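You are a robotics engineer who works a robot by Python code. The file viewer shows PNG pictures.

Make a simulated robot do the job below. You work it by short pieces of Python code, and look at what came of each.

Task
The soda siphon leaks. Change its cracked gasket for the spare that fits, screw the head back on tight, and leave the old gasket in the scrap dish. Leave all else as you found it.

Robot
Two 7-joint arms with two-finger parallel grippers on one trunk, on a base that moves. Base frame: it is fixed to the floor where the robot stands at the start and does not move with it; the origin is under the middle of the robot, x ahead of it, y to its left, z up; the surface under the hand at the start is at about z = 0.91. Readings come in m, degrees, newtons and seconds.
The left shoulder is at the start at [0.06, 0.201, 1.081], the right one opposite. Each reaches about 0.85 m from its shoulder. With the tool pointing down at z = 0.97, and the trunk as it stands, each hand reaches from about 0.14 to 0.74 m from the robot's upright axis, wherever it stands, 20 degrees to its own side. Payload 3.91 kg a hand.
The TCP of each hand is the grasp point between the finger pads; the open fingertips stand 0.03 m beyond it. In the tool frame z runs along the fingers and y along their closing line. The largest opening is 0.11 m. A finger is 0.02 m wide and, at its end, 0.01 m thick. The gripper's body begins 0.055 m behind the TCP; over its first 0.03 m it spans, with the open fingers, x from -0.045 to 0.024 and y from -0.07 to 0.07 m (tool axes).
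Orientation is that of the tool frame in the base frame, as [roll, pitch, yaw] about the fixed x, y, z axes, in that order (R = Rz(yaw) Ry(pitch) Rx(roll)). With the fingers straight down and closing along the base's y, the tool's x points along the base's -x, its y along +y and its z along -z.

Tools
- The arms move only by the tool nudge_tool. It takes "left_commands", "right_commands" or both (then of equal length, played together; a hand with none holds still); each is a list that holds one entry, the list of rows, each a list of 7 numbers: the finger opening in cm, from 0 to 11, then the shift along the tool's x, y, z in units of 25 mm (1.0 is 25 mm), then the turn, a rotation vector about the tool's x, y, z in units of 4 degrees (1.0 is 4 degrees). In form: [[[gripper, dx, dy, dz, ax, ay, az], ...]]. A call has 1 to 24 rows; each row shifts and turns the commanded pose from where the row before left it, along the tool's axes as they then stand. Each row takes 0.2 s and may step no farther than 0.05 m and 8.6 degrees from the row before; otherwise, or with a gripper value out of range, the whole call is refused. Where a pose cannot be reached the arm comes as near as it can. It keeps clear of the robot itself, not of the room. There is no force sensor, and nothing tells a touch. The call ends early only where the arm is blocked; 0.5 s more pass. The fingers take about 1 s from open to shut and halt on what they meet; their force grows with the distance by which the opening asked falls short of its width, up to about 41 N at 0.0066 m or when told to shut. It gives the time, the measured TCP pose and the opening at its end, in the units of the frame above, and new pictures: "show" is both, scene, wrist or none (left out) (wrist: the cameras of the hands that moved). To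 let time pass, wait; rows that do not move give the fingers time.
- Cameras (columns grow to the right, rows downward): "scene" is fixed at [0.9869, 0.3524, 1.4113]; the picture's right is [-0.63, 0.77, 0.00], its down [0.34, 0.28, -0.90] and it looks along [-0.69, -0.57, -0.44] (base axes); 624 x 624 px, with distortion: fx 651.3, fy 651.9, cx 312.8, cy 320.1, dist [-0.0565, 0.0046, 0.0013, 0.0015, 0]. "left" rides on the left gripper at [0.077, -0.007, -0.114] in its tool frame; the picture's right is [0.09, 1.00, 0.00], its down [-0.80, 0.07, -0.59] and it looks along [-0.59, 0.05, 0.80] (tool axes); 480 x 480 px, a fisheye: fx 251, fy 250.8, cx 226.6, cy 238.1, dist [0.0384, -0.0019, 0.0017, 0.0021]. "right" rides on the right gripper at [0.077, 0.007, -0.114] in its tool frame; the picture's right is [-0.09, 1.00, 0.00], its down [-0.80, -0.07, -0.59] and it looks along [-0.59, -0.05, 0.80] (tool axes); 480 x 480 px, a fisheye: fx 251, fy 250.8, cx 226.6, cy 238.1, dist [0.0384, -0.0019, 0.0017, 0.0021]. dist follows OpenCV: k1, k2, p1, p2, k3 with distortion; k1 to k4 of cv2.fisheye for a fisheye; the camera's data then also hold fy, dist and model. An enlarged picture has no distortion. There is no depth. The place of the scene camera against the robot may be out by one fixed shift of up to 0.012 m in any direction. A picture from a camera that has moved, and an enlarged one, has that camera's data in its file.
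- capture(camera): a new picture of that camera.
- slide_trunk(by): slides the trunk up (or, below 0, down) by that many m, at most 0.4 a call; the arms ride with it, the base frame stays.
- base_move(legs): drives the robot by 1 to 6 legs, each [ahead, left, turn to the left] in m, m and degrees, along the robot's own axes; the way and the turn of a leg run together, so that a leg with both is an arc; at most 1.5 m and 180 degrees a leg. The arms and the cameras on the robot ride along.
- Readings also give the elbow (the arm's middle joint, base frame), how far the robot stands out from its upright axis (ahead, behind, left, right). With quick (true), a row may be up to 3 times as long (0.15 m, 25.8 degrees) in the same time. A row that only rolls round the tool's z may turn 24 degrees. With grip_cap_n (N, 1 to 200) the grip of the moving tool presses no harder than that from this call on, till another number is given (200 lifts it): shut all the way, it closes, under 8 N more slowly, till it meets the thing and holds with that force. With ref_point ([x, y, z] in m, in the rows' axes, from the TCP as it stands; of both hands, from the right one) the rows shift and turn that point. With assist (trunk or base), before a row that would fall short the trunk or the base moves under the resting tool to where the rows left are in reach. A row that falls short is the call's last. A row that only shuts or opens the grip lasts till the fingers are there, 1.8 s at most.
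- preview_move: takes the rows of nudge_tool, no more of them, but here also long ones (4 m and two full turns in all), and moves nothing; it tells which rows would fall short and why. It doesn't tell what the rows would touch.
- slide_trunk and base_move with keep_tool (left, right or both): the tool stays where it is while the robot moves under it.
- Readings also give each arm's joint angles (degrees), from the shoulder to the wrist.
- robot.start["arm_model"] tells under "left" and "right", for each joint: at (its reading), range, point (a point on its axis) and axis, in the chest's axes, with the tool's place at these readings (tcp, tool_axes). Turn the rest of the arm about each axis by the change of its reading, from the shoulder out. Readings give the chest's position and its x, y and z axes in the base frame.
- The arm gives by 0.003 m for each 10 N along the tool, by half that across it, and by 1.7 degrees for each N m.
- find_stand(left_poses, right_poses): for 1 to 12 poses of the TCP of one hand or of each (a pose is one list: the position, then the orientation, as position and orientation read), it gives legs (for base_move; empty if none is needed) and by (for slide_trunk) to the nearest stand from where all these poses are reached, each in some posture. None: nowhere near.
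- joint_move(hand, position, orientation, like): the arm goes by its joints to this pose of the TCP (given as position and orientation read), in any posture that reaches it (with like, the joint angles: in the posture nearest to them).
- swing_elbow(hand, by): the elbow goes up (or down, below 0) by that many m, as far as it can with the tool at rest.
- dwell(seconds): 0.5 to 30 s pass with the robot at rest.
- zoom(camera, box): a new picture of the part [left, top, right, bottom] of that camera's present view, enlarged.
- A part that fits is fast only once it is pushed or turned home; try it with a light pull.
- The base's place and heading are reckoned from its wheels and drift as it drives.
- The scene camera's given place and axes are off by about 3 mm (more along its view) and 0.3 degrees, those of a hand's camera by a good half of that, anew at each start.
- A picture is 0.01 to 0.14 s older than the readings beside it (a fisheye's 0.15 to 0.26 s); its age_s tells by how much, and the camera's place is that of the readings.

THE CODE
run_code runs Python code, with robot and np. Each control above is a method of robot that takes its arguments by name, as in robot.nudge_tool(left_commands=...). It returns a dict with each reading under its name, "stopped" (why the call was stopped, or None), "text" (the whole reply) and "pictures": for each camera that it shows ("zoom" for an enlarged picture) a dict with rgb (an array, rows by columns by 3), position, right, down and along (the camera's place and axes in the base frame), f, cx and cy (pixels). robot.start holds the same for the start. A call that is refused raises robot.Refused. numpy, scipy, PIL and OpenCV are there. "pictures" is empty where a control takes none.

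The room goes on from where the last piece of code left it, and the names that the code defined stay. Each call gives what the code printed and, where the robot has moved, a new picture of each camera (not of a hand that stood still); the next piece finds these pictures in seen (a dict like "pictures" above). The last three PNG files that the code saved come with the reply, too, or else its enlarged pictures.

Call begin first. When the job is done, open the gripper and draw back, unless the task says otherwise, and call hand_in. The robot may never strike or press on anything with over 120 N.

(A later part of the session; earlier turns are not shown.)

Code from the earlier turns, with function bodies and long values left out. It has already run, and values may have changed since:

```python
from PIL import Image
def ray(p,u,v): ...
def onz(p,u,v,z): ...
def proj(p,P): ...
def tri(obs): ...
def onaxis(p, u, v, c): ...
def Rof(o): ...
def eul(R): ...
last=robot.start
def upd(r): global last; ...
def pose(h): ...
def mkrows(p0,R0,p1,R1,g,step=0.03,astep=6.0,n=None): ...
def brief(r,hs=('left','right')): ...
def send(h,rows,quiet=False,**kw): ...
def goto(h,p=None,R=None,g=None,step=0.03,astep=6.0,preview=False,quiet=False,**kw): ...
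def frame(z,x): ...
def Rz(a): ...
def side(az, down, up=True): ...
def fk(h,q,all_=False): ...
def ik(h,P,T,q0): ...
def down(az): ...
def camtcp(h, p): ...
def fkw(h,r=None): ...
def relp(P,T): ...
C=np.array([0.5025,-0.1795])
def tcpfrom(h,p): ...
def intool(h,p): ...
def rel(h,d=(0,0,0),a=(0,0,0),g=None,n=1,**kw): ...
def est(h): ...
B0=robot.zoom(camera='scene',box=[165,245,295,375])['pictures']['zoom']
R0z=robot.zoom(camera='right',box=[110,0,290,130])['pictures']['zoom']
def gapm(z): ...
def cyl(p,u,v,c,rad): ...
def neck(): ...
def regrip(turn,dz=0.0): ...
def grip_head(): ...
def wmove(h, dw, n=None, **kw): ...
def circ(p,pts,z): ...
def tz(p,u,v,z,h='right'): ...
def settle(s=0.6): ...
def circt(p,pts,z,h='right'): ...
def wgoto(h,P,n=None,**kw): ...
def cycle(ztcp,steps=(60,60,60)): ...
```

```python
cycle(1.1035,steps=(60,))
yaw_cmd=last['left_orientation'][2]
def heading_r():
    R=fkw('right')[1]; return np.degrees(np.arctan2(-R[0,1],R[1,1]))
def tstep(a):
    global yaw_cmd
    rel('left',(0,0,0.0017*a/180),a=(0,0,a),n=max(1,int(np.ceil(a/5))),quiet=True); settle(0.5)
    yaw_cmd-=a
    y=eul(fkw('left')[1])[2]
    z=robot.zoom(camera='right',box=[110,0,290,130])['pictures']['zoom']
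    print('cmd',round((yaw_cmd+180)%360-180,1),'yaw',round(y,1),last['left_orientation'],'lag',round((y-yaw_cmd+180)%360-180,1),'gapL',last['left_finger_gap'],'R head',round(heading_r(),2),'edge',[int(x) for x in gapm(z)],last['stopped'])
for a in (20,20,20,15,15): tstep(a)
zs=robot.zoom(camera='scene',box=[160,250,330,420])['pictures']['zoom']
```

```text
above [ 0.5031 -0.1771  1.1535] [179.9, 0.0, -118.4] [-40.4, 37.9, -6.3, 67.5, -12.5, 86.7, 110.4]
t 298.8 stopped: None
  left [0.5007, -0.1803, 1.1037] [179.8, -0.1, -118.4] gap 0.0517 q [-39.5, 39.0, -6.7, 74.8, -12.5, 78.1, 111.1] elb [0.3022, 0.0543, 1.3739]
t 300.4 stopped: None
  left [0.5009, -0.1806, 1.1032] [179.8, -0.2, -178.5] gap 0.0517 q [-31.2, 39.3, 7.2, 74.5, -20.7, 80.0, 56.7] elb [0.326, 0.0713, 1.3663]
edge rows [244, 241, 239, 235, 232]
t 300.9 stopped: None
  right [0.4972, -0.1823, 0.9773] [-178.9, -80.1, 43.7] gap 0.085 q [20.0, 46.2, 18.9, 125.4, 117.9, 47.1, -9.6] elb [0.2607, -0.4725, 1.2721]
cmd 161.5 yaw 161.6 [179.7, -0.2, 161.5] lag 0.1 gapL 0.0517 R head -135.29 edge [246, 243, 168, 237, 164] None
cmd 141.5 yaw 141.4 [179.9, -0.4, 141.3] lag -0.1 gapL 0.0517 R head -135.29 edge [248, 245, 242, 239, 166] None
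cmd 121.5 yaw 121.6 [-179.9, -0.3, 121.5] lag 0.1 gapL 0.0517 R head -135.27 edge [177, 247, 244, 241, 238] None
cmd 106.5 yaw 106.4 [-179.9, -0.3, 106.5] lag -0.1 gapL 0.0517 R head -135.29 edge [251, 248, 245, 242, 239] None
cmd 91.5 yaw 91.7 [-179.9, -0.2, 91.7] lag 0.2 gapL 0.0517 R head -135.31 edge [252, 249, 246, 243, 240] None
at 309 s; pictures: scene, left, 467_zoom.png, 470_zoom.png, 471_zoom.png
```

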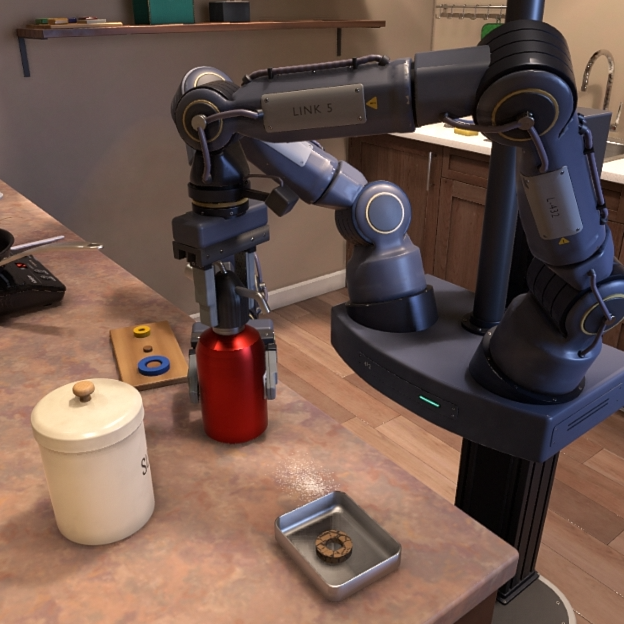

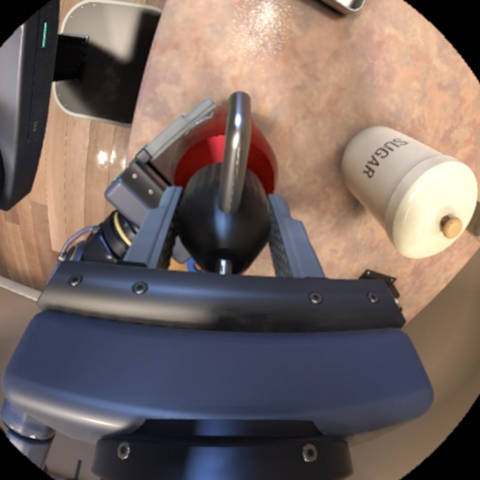

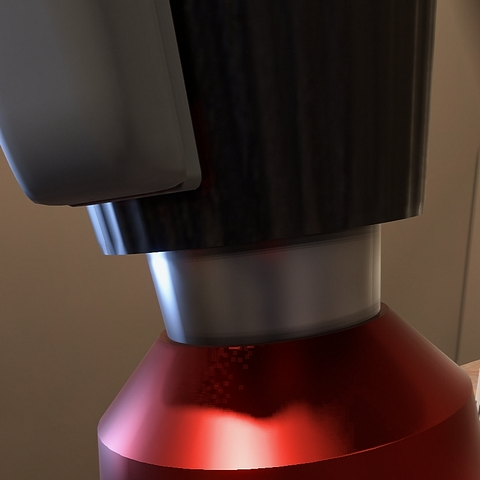

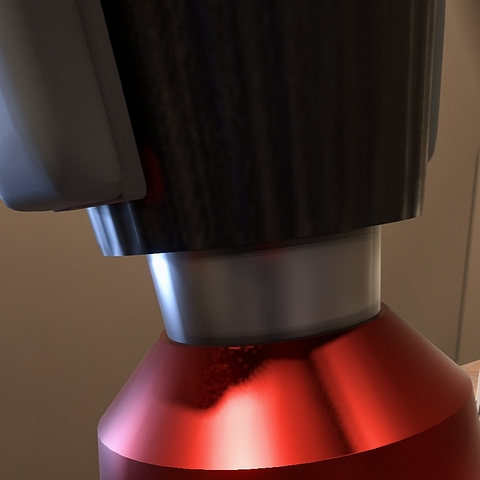

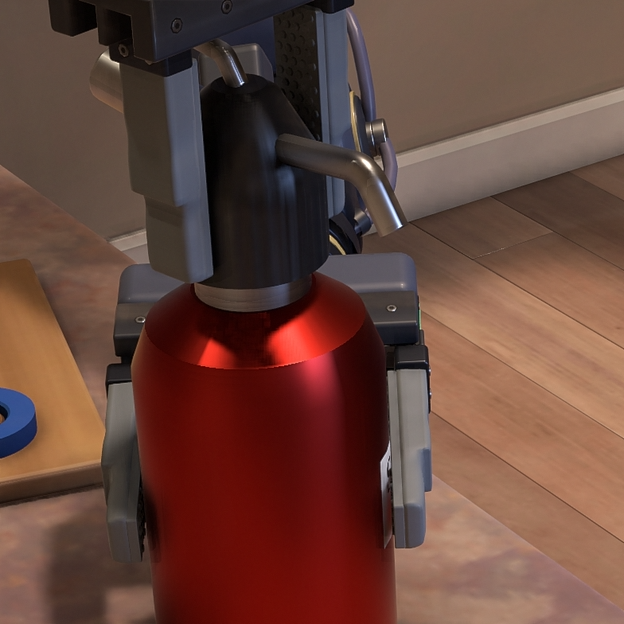

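```python
lefts=[]
for a in (10,10,5,5,5):
    tstep(a); lefts.append(robot.zoom(camera='left',box=[160,70,320,230])['pictures']['zoom']['rgb'])
zs2=robot.zoom(camera='scene',box=[160,250,330,420])['pictures']['zoom']
Image.fromarray(np.hstack([l[:,140:340] for l in lefts])).save('lefts.png')
Image.fromarray(zs2['rgb']).save('now.png')
```

```text
cmd 81.5 yaw 81.5 [-179.9, -0.1, 81.5] lag -0.0 gapL 0.0517 R head -135.33 edge [253, 250, 247, 244, 242] None
cmd 71.5 yaw 71.6 [180.0, 0.0, 71.5] lag 0.1 gapL 0.0517 R head -135.28 edge [254, 251, 248, 245, 242] None
cmd 66.5 yaw 66.7 [-179.9, 0.0, 66.8] lag 0.2 gapL 0.0517 R head -135.28 edge [255, 252, 249, 246, 243] None
cmd 61.5 yaw 61.5 [-179.8, 0.0, 61.5] lag -0.0 gapL 0.0517 R head -135.27 edge [255, 252, 249, 246, 243] None
cmd 56.5 yaw 56.5 [-179.8, 0.0, 56.5] lag -0.0 gapL 0.0517 R head -135.29 edge [255, 253, 250, 247, 244] None
at 314 s; pictures: scene, left, lefts.png, now.png
```

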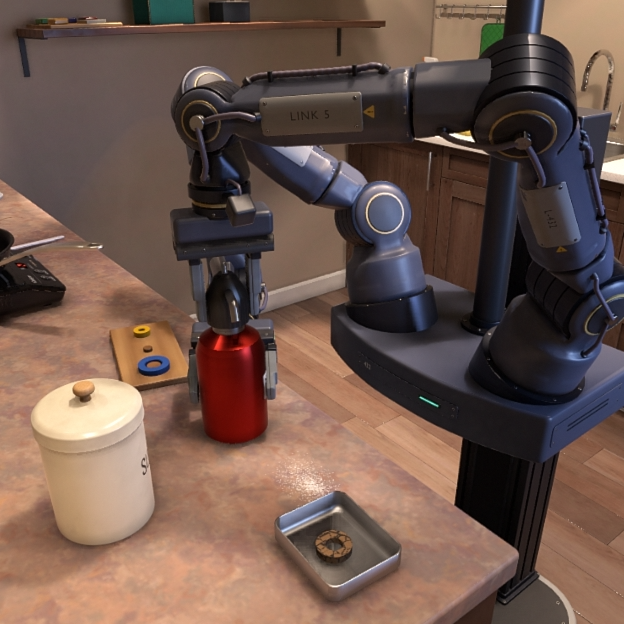

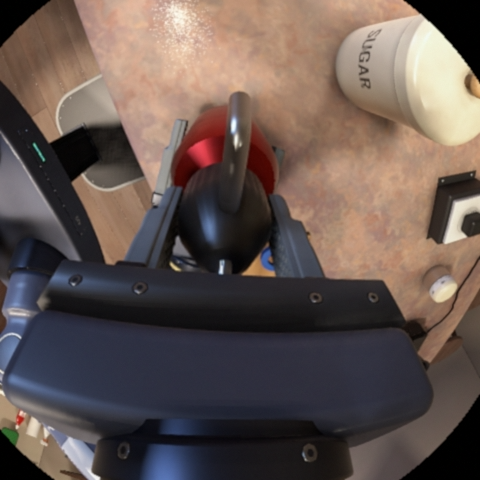

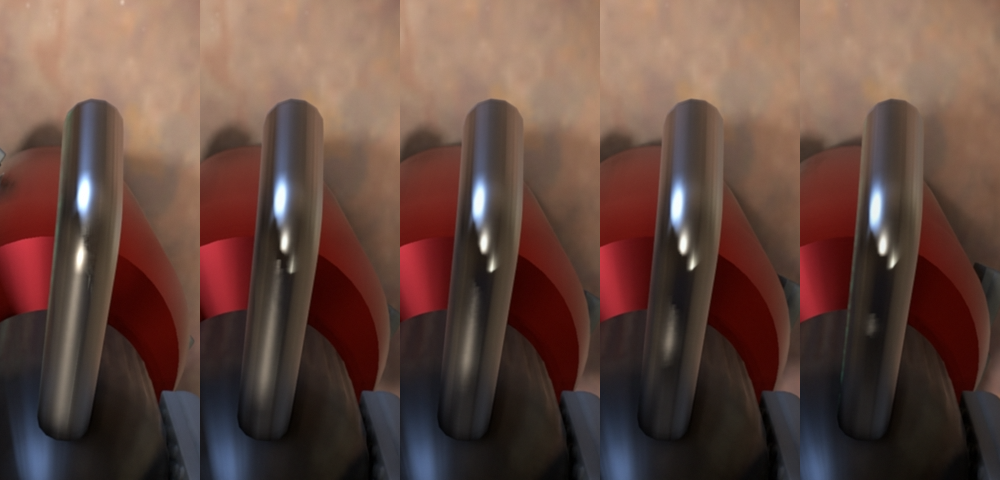

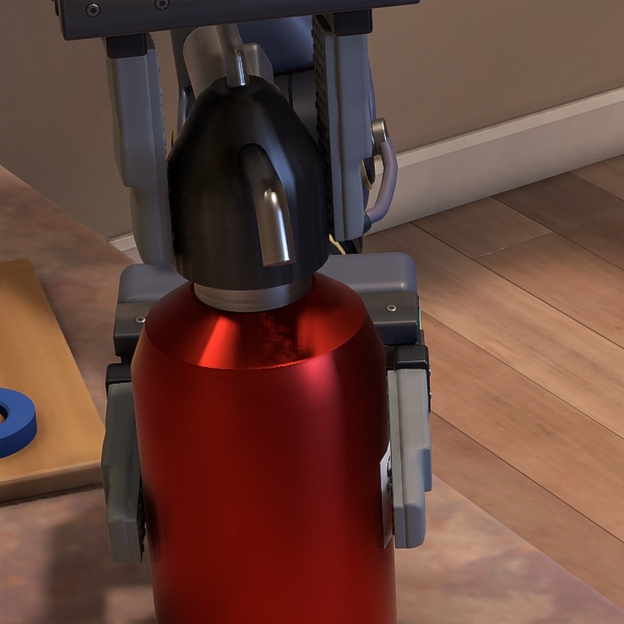

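```python
lefts=[]
def lag(): 
    return (eul(fkw('left')[1])[2]-yaw_cmd+180)%360-180
for i in range(8):
    tstep(5); lefts.append(robot.zoom(camera='left',box=[160,70,320,230])['pictures']['zoom']['rgb'])
    if lag()>0.7: break
zs2=robot.zoom(camera='scene',box=[160,250,330,420])['pictures']['zoom']
Image.fromarray(np.hstack([l[:,160:320] for l in lefts])).save('lefts.png')
Image.fromarray(zs2['rgb']).save('now.png')
```

```text
cmd 51.5 yaw 51.4 [-179.8, 0.1, 51.4] lag -0.1 gapL 0.0517 R head -135.27 edge [256, 253, 250, 247, 244] None
cmd 46.5 yaw 46.6 [-179.9, 0.2, 46.5] lag 0.1 gapL 0.0517 R head -135.27 edge [256, 254, 251, 248, 244] None
cmd 41.5 yaw 41.4 [-179.6, 0.2, 41.4] lag -0.1 gapL 0.0517 R head -135.39 edge [257, 254, 251, 248, 245] None
cmd 36.5 yaw 36.6 [-179.7, 0.2, 36.6] lag 0.1 gapL 0.0517 R head -135.39 edge [257, 254, 252, 248, 245] None
cmd 31.5 yaw 31.6 [-179.7, 0.2, 31.6] lag 0.1 gapL 0.0517 R head -135.28 edge [258, 255, 252, 249, 246] None
cmd 26.5 yaw 26.6 [-179.7, 0.3, 26.6] lag 0.1 gapL 0.0517 R head -135.28 edge [258, 255, 252, 249, 246] None
cmd 21.5 yaw 21.5 [-179.8, 0.3, 21.6] lag 0.0 gapL 0.0517 R head -135.3 edge [258, 256, 253, 250, 247] None
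cmd 16.5 yaw 16.6 [-179.9, 0.2, 16.6] lag 0.1 gapL 0.0517 R head -135.27 edge [259, 257, 253, 250, 247] None
at 323 s; pictures: scene, left, lefts.png, now.png
```

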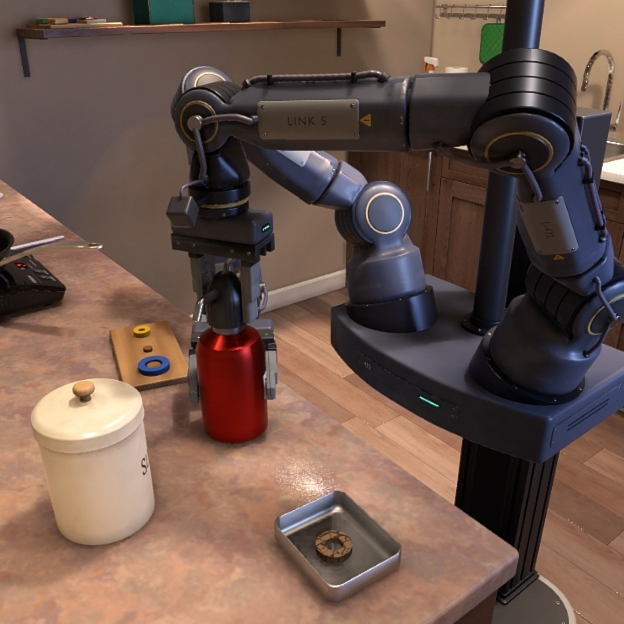

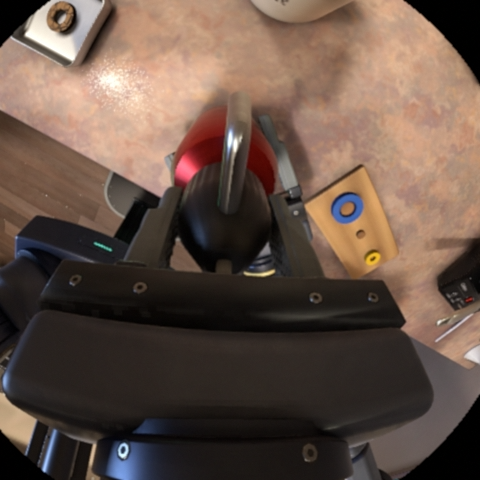

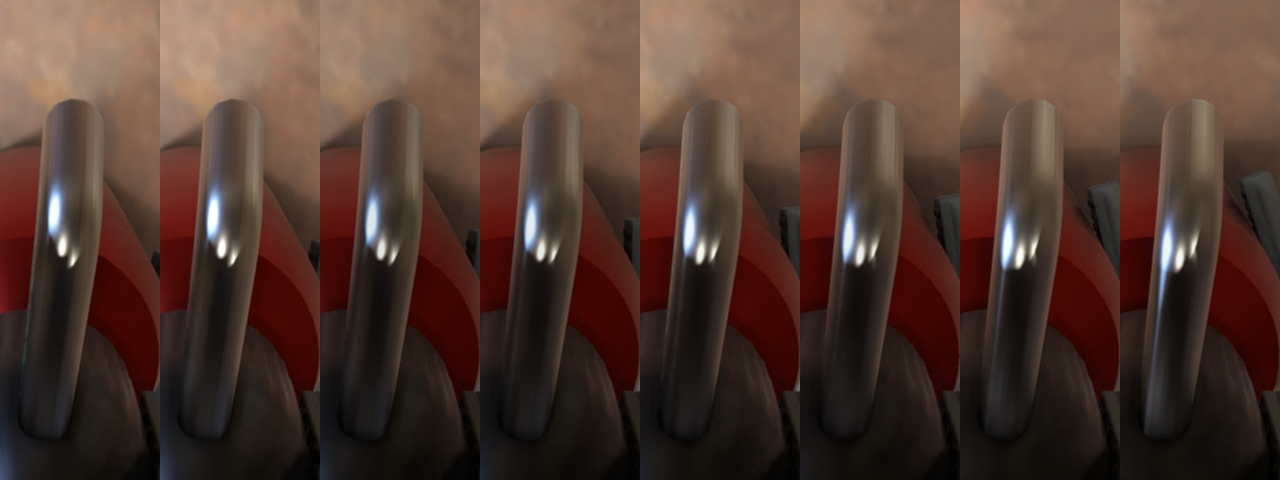

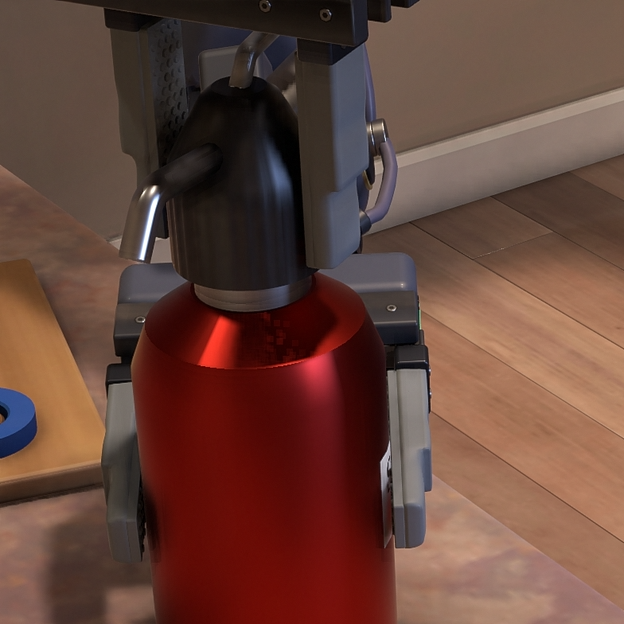

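```python
print(last['left_joint angles'])
lefts=[]
for i in range(10):
    tstep(5); lefts.append(robot.zoom(camera='left',box=[160,70,320,230])['pictures']['zoom']['rgb'])
    if lag()>0.6: break
zs2=robot.zoom(camera='scene',box=[160,250,330,420])['pictures']['zoom']
Image.fromarray(np.hstack([l[:,160:320] for l in lefts])).save('lefts.png')
Image.fromarray(zs2['rgb']).save('now.png')
print(last['left_joint angles'])
```

```text
[-12.8, 44.6, 39.8, 74.6, -40.0, 87.1, -95.7]
cmd 11.5 yaw 11.7 [179.9, 0.3, 11.7] lag 0.2 gapL 0.0517 R head -135.28 edge [259, 257, 254, 251, 247] None
cmd 6.5 yaw 6.7 [-179.7, 0.4, 6.6] lag 0.2 gapL 0.0517 R head -135.28 edge [259, 257, 254, 251, 248] None
cmd 1.5 yaw 1.6 [-179.7, 0.2, 1.6] lag 0.1 gapL 0.0517 R head -135.4 edge [259, 258, 255, 252, 248] None
cmd -3.5 yaw -3.3 [-180.0, 0.3, -3.5] lag 0.2 gapL 0.0517 R head -135.22 edge [259, 258, 255, 252, 249] None
cmd -8.5 yaw -8.4 [179.9, 0.2, -8.5] lag 0.1 gapL 0.0517 R head -135.33 edge [259, 259, 256, 252, 249] None
cmd -13.5 yaw -13.6 [-179.9, 0.4, -13.5] lag -0.1 gapL 0.0517 R head -135.3 edge [255, 259, 256, 253, 250] None
cmd -18.5 yaw -18.3 [179.7, 0.2, -18.3] lag 0.2 gapL 0.0517 R head -135.28 edge [256, 259, 185, 253, 250] None
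cmd -23.5 yaw -23.5 [179.8, 0.3, -23.4] lag 0.0 gapL 0.0517 R head -135.35 edge [256, 259, 257, 254, 250] None
cmd -28.5 yaw -28.4 [179.8, 0.3, -28.4] lag 0.1 gapL 0.0517 R head -135.37 edge [187, 259, 257, 254, 251] None
cmd -33.5 yaw -33.3 [179.8, 0.2, -33.2] lag 0.2 gapL 0.0517 R head -135.42 edge [188, 259, 257, 254, 251] None
[-8.2, 47.9, 49.4, 74.7, -46.3, 90.5, -141.9]
at 333 s; pictures: scene, left, lefts.png, now.png
```

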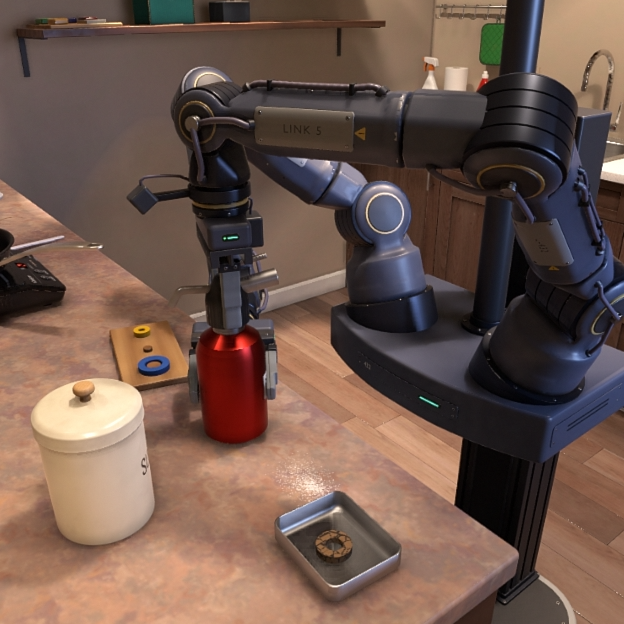

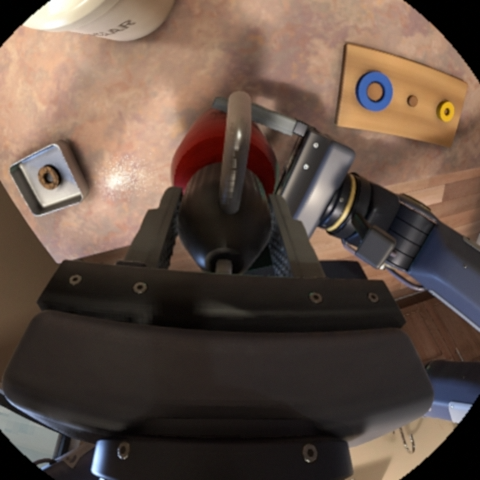

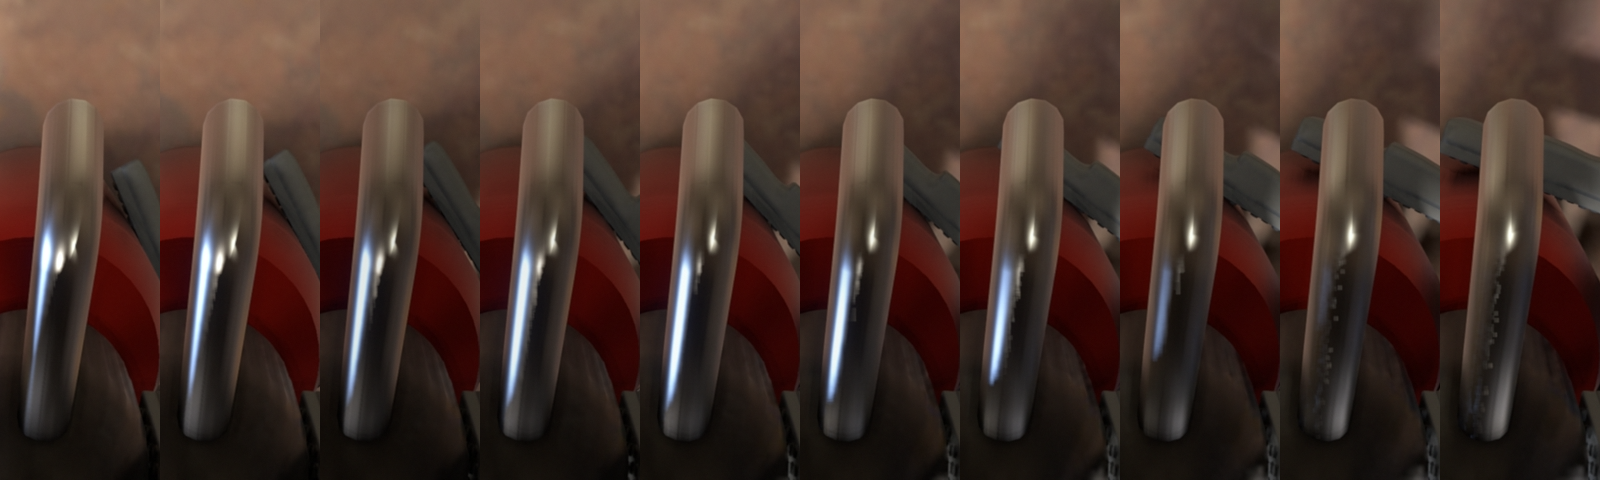

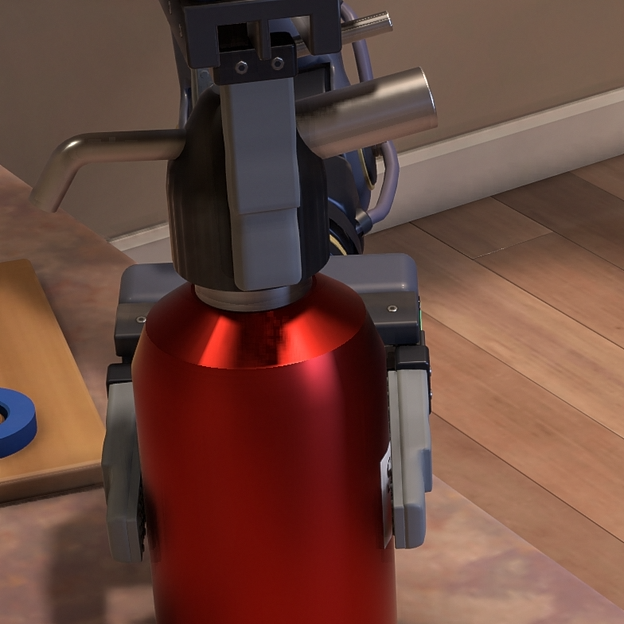

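```python
def gapm(z):
    im=z['rgb'].astype(float).mean(2); out=[]
    for u in (250,270,290,310,330):
        col=im[:,u-3:u+4].mean(1); gcol=np.convolve(col,[1,1,0,-1,-1],'same')
        out.append(225+np.argmax(gcol[225:300]))
    return out
rel('left',g=9.0,quiet=True); rel('left',g=9.0,quiet=True)
rel('left',(0,0,-0.095),n=4,quiet=True)
r=upd(robot.joint_move(hand='left',position=[0.5022,-0.1792,1.197],orientation=[180,0,145.5],like=[-40,38,-2,60,-15,95,15]));brief(r,('left',))
rel('left',(0,0,0.045),n=2,quiet=True); settle(0.5)
p=est('left')
zs2=robot.zoom(camera='scene',box=[165,245,295,375])['pictures']['zoom']
Image.fromarray(np.hstack([B0['rgb'],zs2['rgb']])).save('cmp.png')
```

```text
t 339.6 stopped: None
  left [0.5033, -0.1784, 1.1982] [179.8, -0.1, 145.6] gap 0.0896 q [-39.0, 38.0, -1.1, 59.3, -15.2, 95.2, 15.8] elb [0.3005, 0.0591, 1.3757]
left cam [ 0.5026 -0.1806  1.1527] [179.8569  -0.2484 145.5357] fk [ 0.5016 -0.1794  1.1536] [179.8219  -0.0607 145.4885] read [ 0.5026 -0.1794  1.1523]
at 341 s; pictures: scene, left, cmp.png
```

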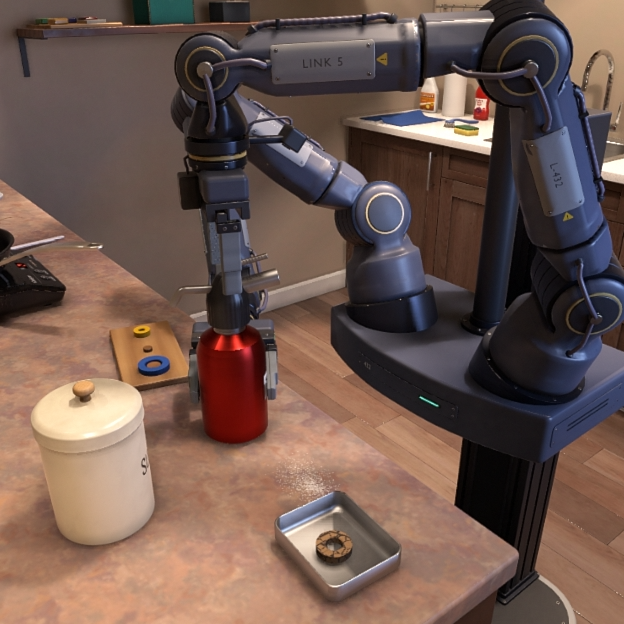

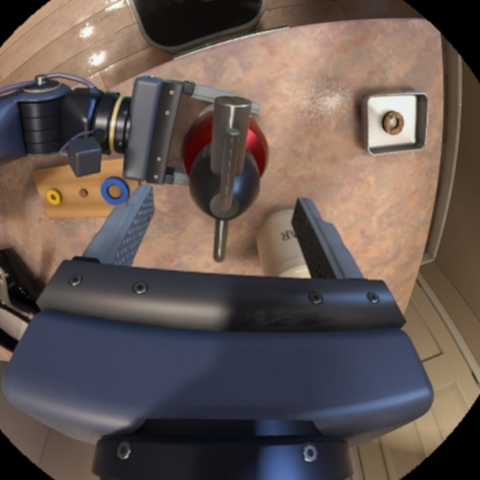

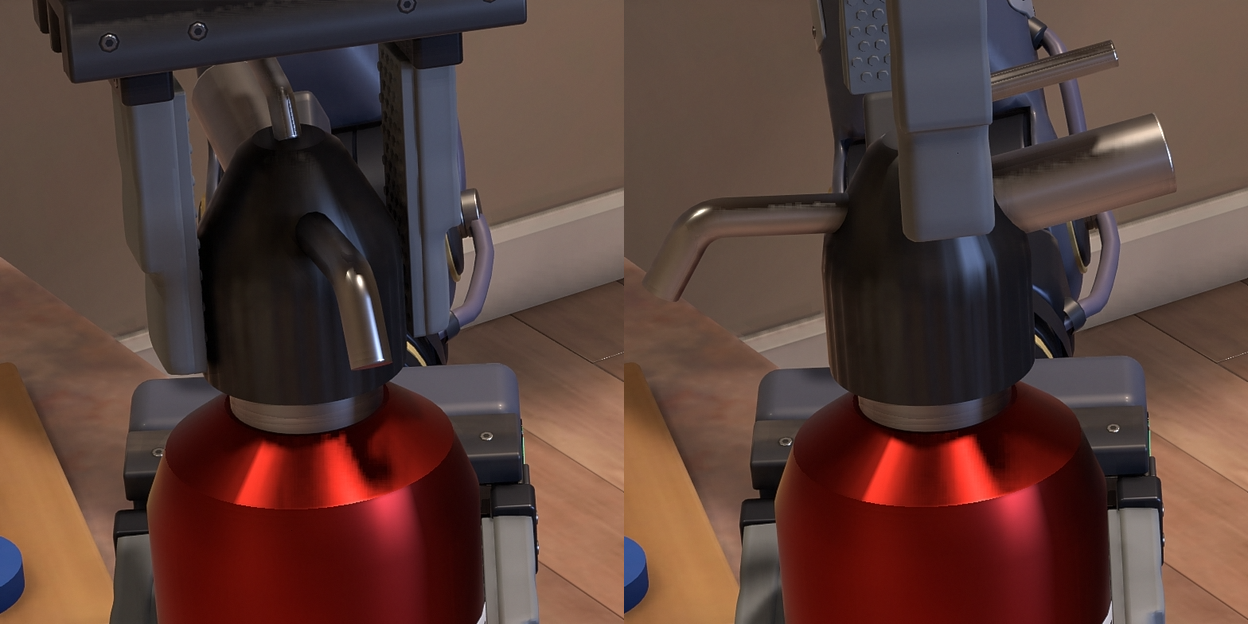

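```python
rel('left',g=7.0,quiet=True); settle(0.5)
rel('left',(0,0,0.051),n=4,quiet=True)
rel('left',g=0,quiet=True); rel('left',g=0); settle(0.5)
yaw_cmd=eul(fkw('left')[1])[2]
z=neck()
e=gapm(z)[1]; print('gap now',cyl(z,270,e,C,0.026)[2]-cyl(z,270,342,C,0.0195)[2],'at start',cyl(R0z,270,225,C,0.026)[2]-cyl(R0z,270,323,C,0.0195)[2])
lefts=[]
for i in range(10):
    tstep(5); lefts.append(robot.zoom(camera='left',box=[160,70,320,230])['pictures']['zoom']['rgb'])
    if lag()>0.6: break
zs2=robot.zoom(camera='scene',box=[160,250,330,420])['pictures']['zoom']
Image.fromarray(np.hstack([l[:,160:320] for l in lefts])).save('lefts.png')
Image.fromarray(zs2['rgb']).save('now.png')
Image.fromarray(z['rgb']).save('neck.png')
```

```text
t 344.8 stopped: None
  left [0.5016, -0.1786, 1.1019] [-180.0, 0.0, 145.4] gap 0.0518 q [-36.3, 38.7, -1.5, 75.1, -15.7, 78.3, 17.2] elb [0.3105, 0.0629, 1.3688]
edge rows [263, 260, 257, 254, 251]
gap now 0.009814361274582906 at start 0.010428220205149996
cmd 140.4 yaw 141.0 [-179.7, -0.2, 140.9] lag 0.5 gapL 0.0518 R head -135.34 edge [263, 260, 257, 254, 251] None
cmd 135.4 yaw 136.1 [-179.9, -0.2, 136.1] lag 0.6 gapL 0.0518 R head -135.51 edge [263, 261, 257, 254, 251] None
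at 347 s; pictures: scene, left, lefts.png, now.png, neck.png
```

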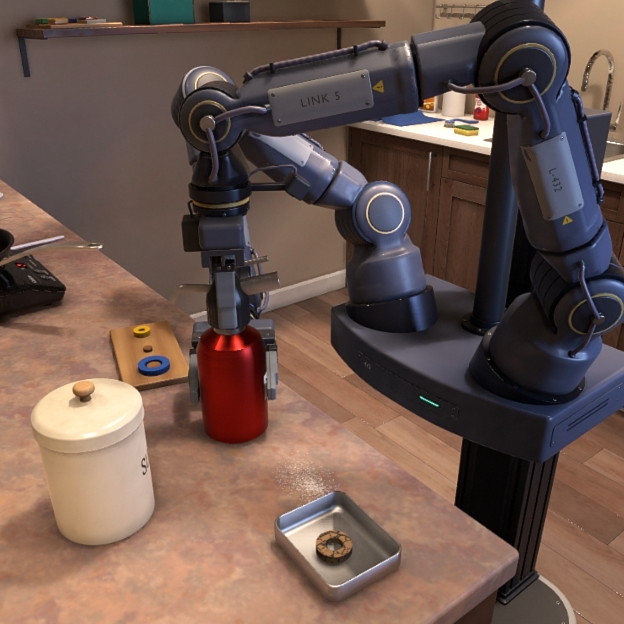

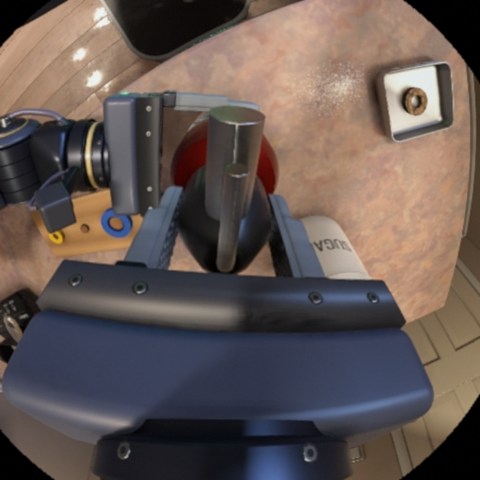

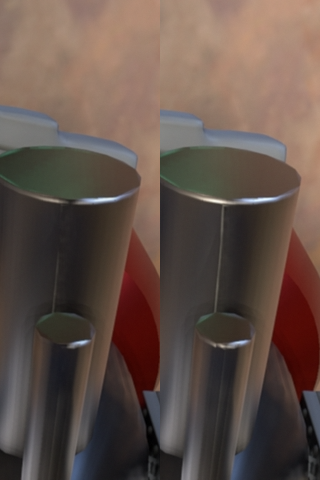

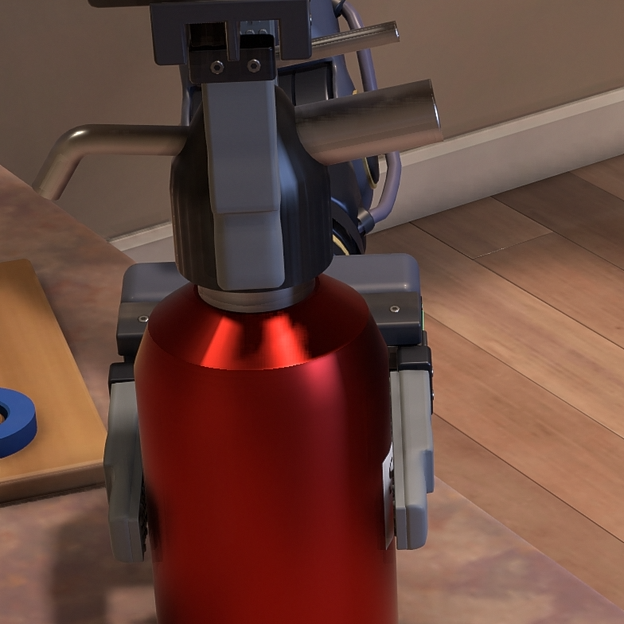

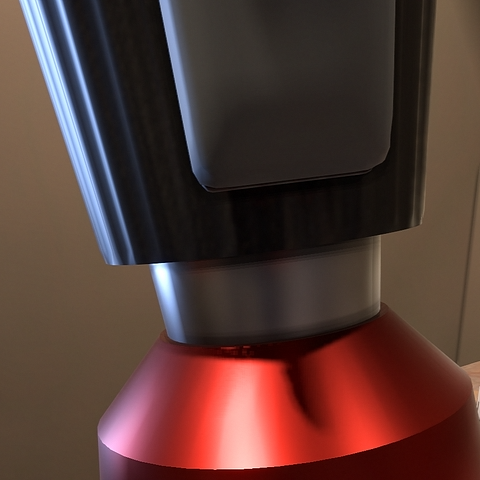

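```python
lefts=[]
for i in range(8):
    tstep(5); lefts.append(robot.zoom(camera='left',box=[160,70,320,230])['pictures']['zoom']['rgb'])
    if lag()>1.3 or last['stopped']: break
zs2=robot.zoom(camera='scene',box=[160,250,330,420])['pictures']['zoom']
Image.fromarray(np.hstack([l[:,140:320] for l in lefts])).save('lefts.png')
Image.fromarray(zs2['rgb']).save('now.png')
```

```text
cmd 130.4 yaw 131.1 [-179.9, -0.2, 131.0] lag 0.6 gapL 0.0518 R head -135.47 edge [264, 261, 258, 255, 251] None
cmd 125.4 yaw 126.1 [-179.9, -0.3, 126.1] lag 0.6 gapL 0.0518 R head -135.54 edge [264, 261, 258, 255, 252] None
cmd 120.4 yaw 121.4 [-179.9, -0.2, 121.3] lag 0.9 gapL 0.0518 R head -135.76 edge [264, 261, 258, 255, 252] None
cmd 115.4 yaw 116.2 [-179.9, 0.0, 116.2] lag 0.8 gapL 0.0516 R head -135.88 edge [264, 261, 259, 255, 252] None
cmd 110.4 yaw 111.4 [-179.7, 0.0, 111.5] lag 1.0 gapL 0.0516 R head -135.99 edge [264, 262, 259, 255, 252] None
cmd 105.4 yaw 106.4 [-179.8, 0.0, 106.5] lag 0.9 gapL 0.0516 R head -136.08 edge [264, 262, 258, 255, 252] None
cmd 100.4 yaw 101.6 [-179.9, 0.0, 101.5] lag 1.1 gapL 0.0515 R head -135.95 edge [265, 262, 259, 256, 253] None
cmd 95.4 yaw 96.3 [-179.9, 0.0, 96.2] lag 0.8 gapL 0.0513 R head -136.01 edge [266, 263, 260, 257, 254] None
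at 356 s; pictures: scene, left, lefts.png, now.png
```

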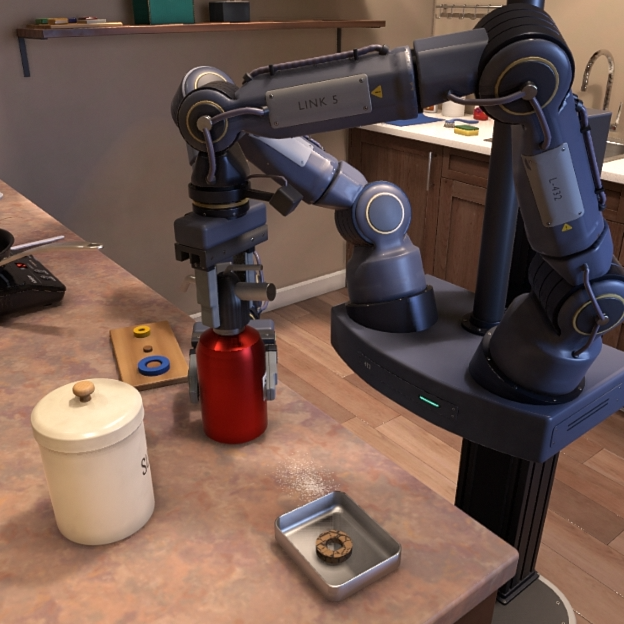

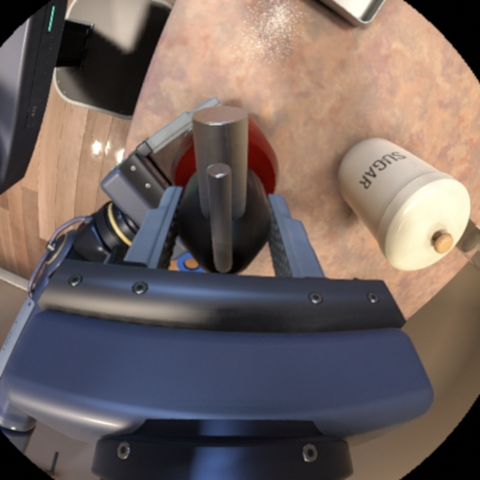

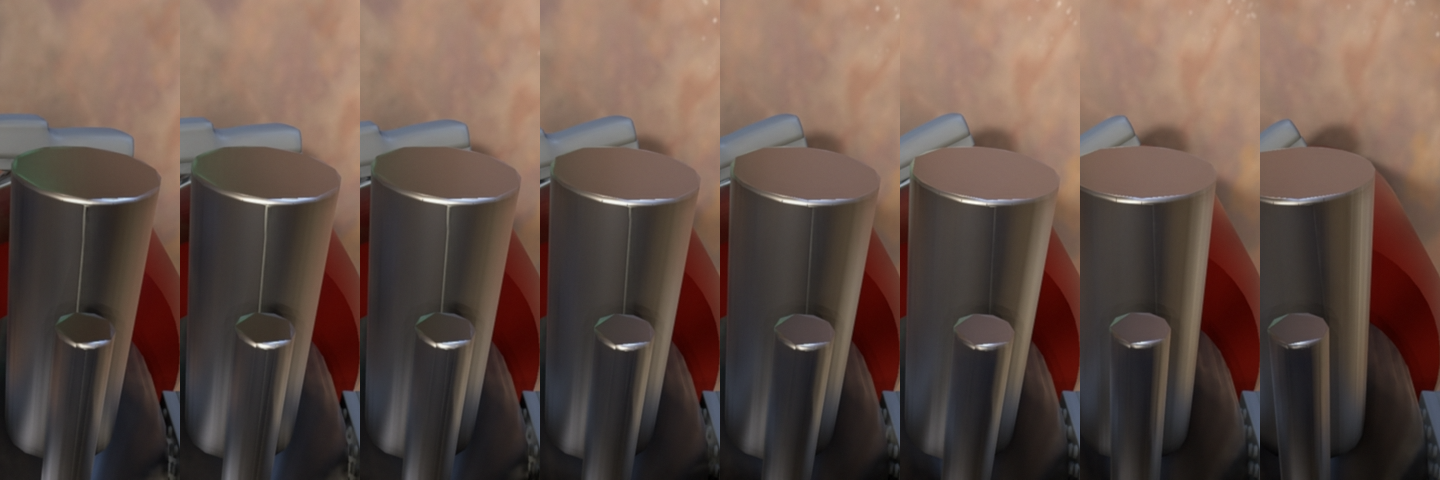

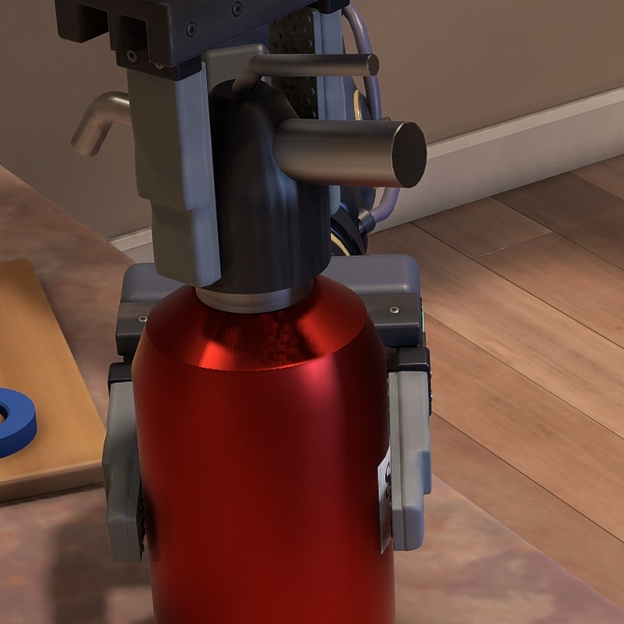

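```python
def snap():
    a=robot.zoom(camera='scene',box=[200,260,304,364])['pictures']['zoom']
    b=robot.zoom(camera='scene',box=[215,335,319,439])['pictures']['zoom']
    c=robot.zoom(camera='right',box=[120,195,200,275])['pictures']['zoom']
    return a,b,c
s0=snap()
for i in range(2):
    rel('left',a=(0,0,4),n=2,quiet=True); yaw_cmd-=4
    print('at once: lag',round(lag(),2),'R head',round(heading_r(),2),last['stopped'])
    settle(0.5); print('later: lag',round(lag(),2),'R head',round(heading_r(),2),last['left_finger_gap'],last['right_finger_gap'])
s1=snap()
Image.fromarray(np.hstack([s0[0]['rgb'],s1[0]['rgb']])).save('c0.png')
Image.fromarray(np.hstack([s0[2]['rgb'],s1[2]['rgb']])).save('c1.png')
Image.fromarray(np.hstack([s0[1]['rgb'],s1[1]['rgb']])).save('c2.png')
```

```text
at once: lag 1.09 R head -135.94 None
later: lag 0.88 R head -135.86 0.0507 0.0846
at once: lag 1.81 R head -136.28 None
later: lag 1.32 R head -136.08 0.0507 0.0842
at 358 s; pictures: scene, left, c0.png, c1.png, c2.png
```

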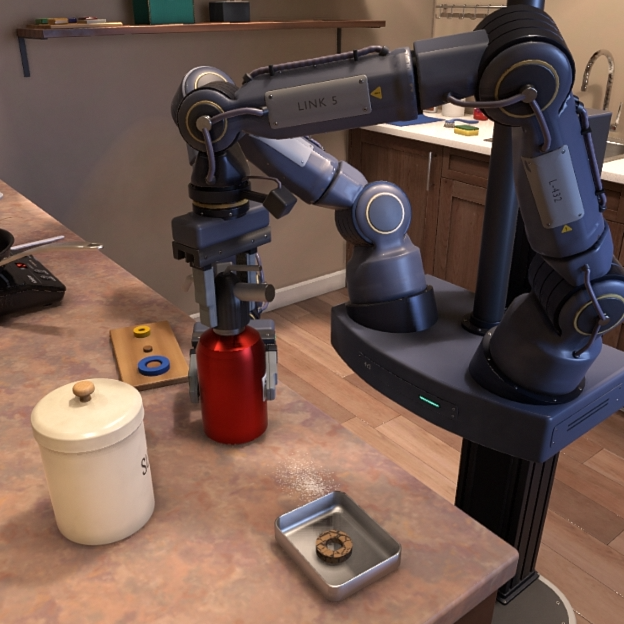

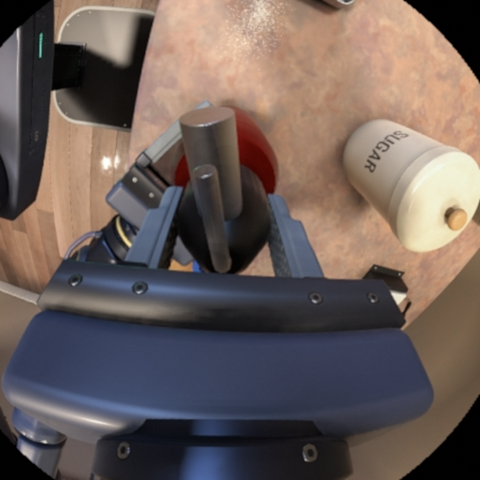

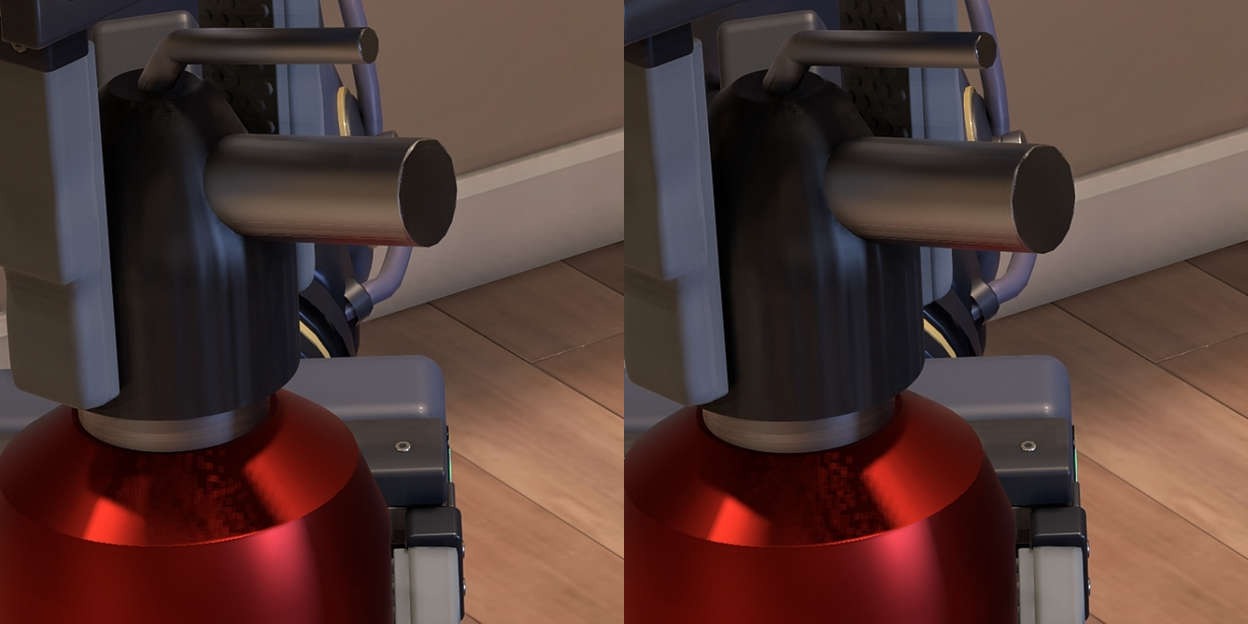

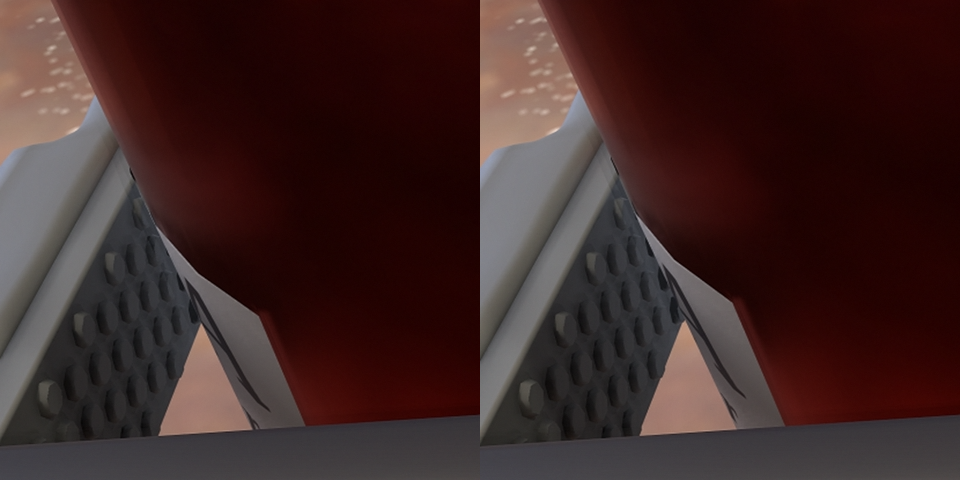

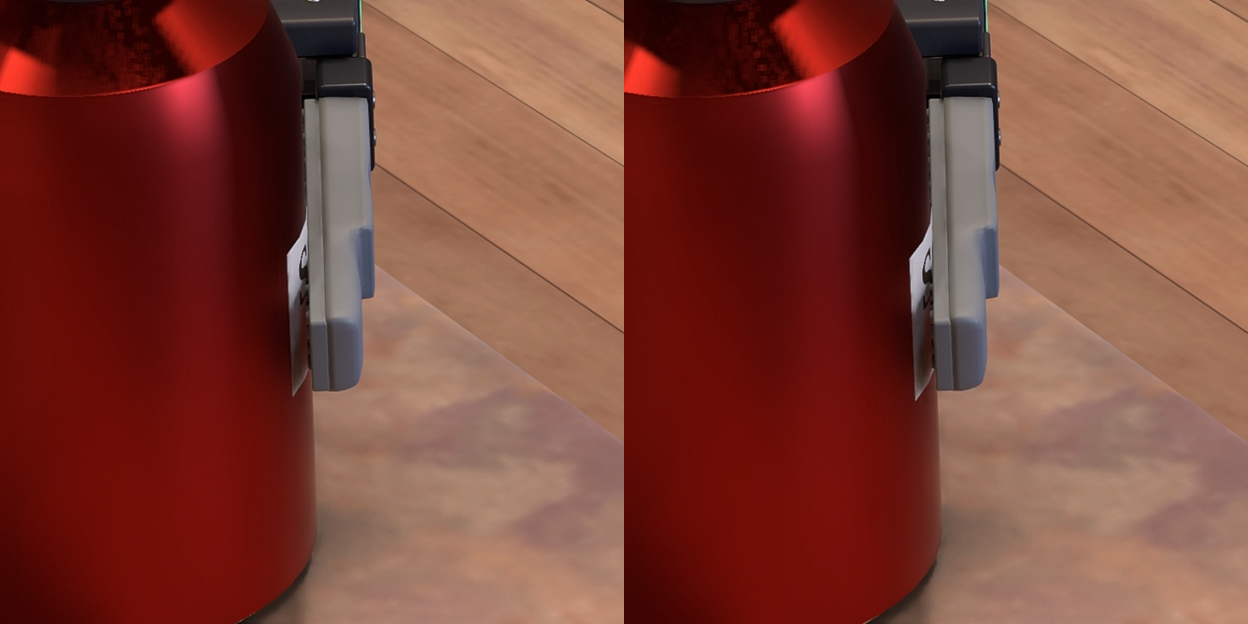

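```python
rel('left',g=7.5); settle()
rel('left',(0,0,-0.10),n=5); settle()
z=neck()
e=gapm(z)[1]; print('gap now',cyl(z,270,e,C,0.026)[2]-cyl(z,270,342,C,0.0195)[2])
s2=snap()
Image.fromarray(np.hstack([s1[0]['rgb'],s2[0]['rgb']])).save('c0.png')
Image.fromarray(z['rgb']).save('neck.png')
```

```text
t 358.6 stopped: None
  left [0.5017, -0.1796, 1.1005] [-179.8, -0.2, 87.7] gap 0.0748 q [-29.0, 39.4, 10.7, 74.9, -22.9, 80.2, -35.6] elb [0.331, 0.0769, 1.361]
t 360.6 stopped: None
  left [0.5018, -0.1792, 1.2014] [-179.8, -0.2, 87.7] gap 0.0748 q [-32.7, 38.4, 11.6, 58.5, -22.0, 97.4, -38.0] elb [0.3192, 0.0723, 1.3707]
edge rows [267, 264, 261, 257, 254]
gap now 0.009472025576896081
at 361 s; pictures: scene, left, c0.png, neck.png
```

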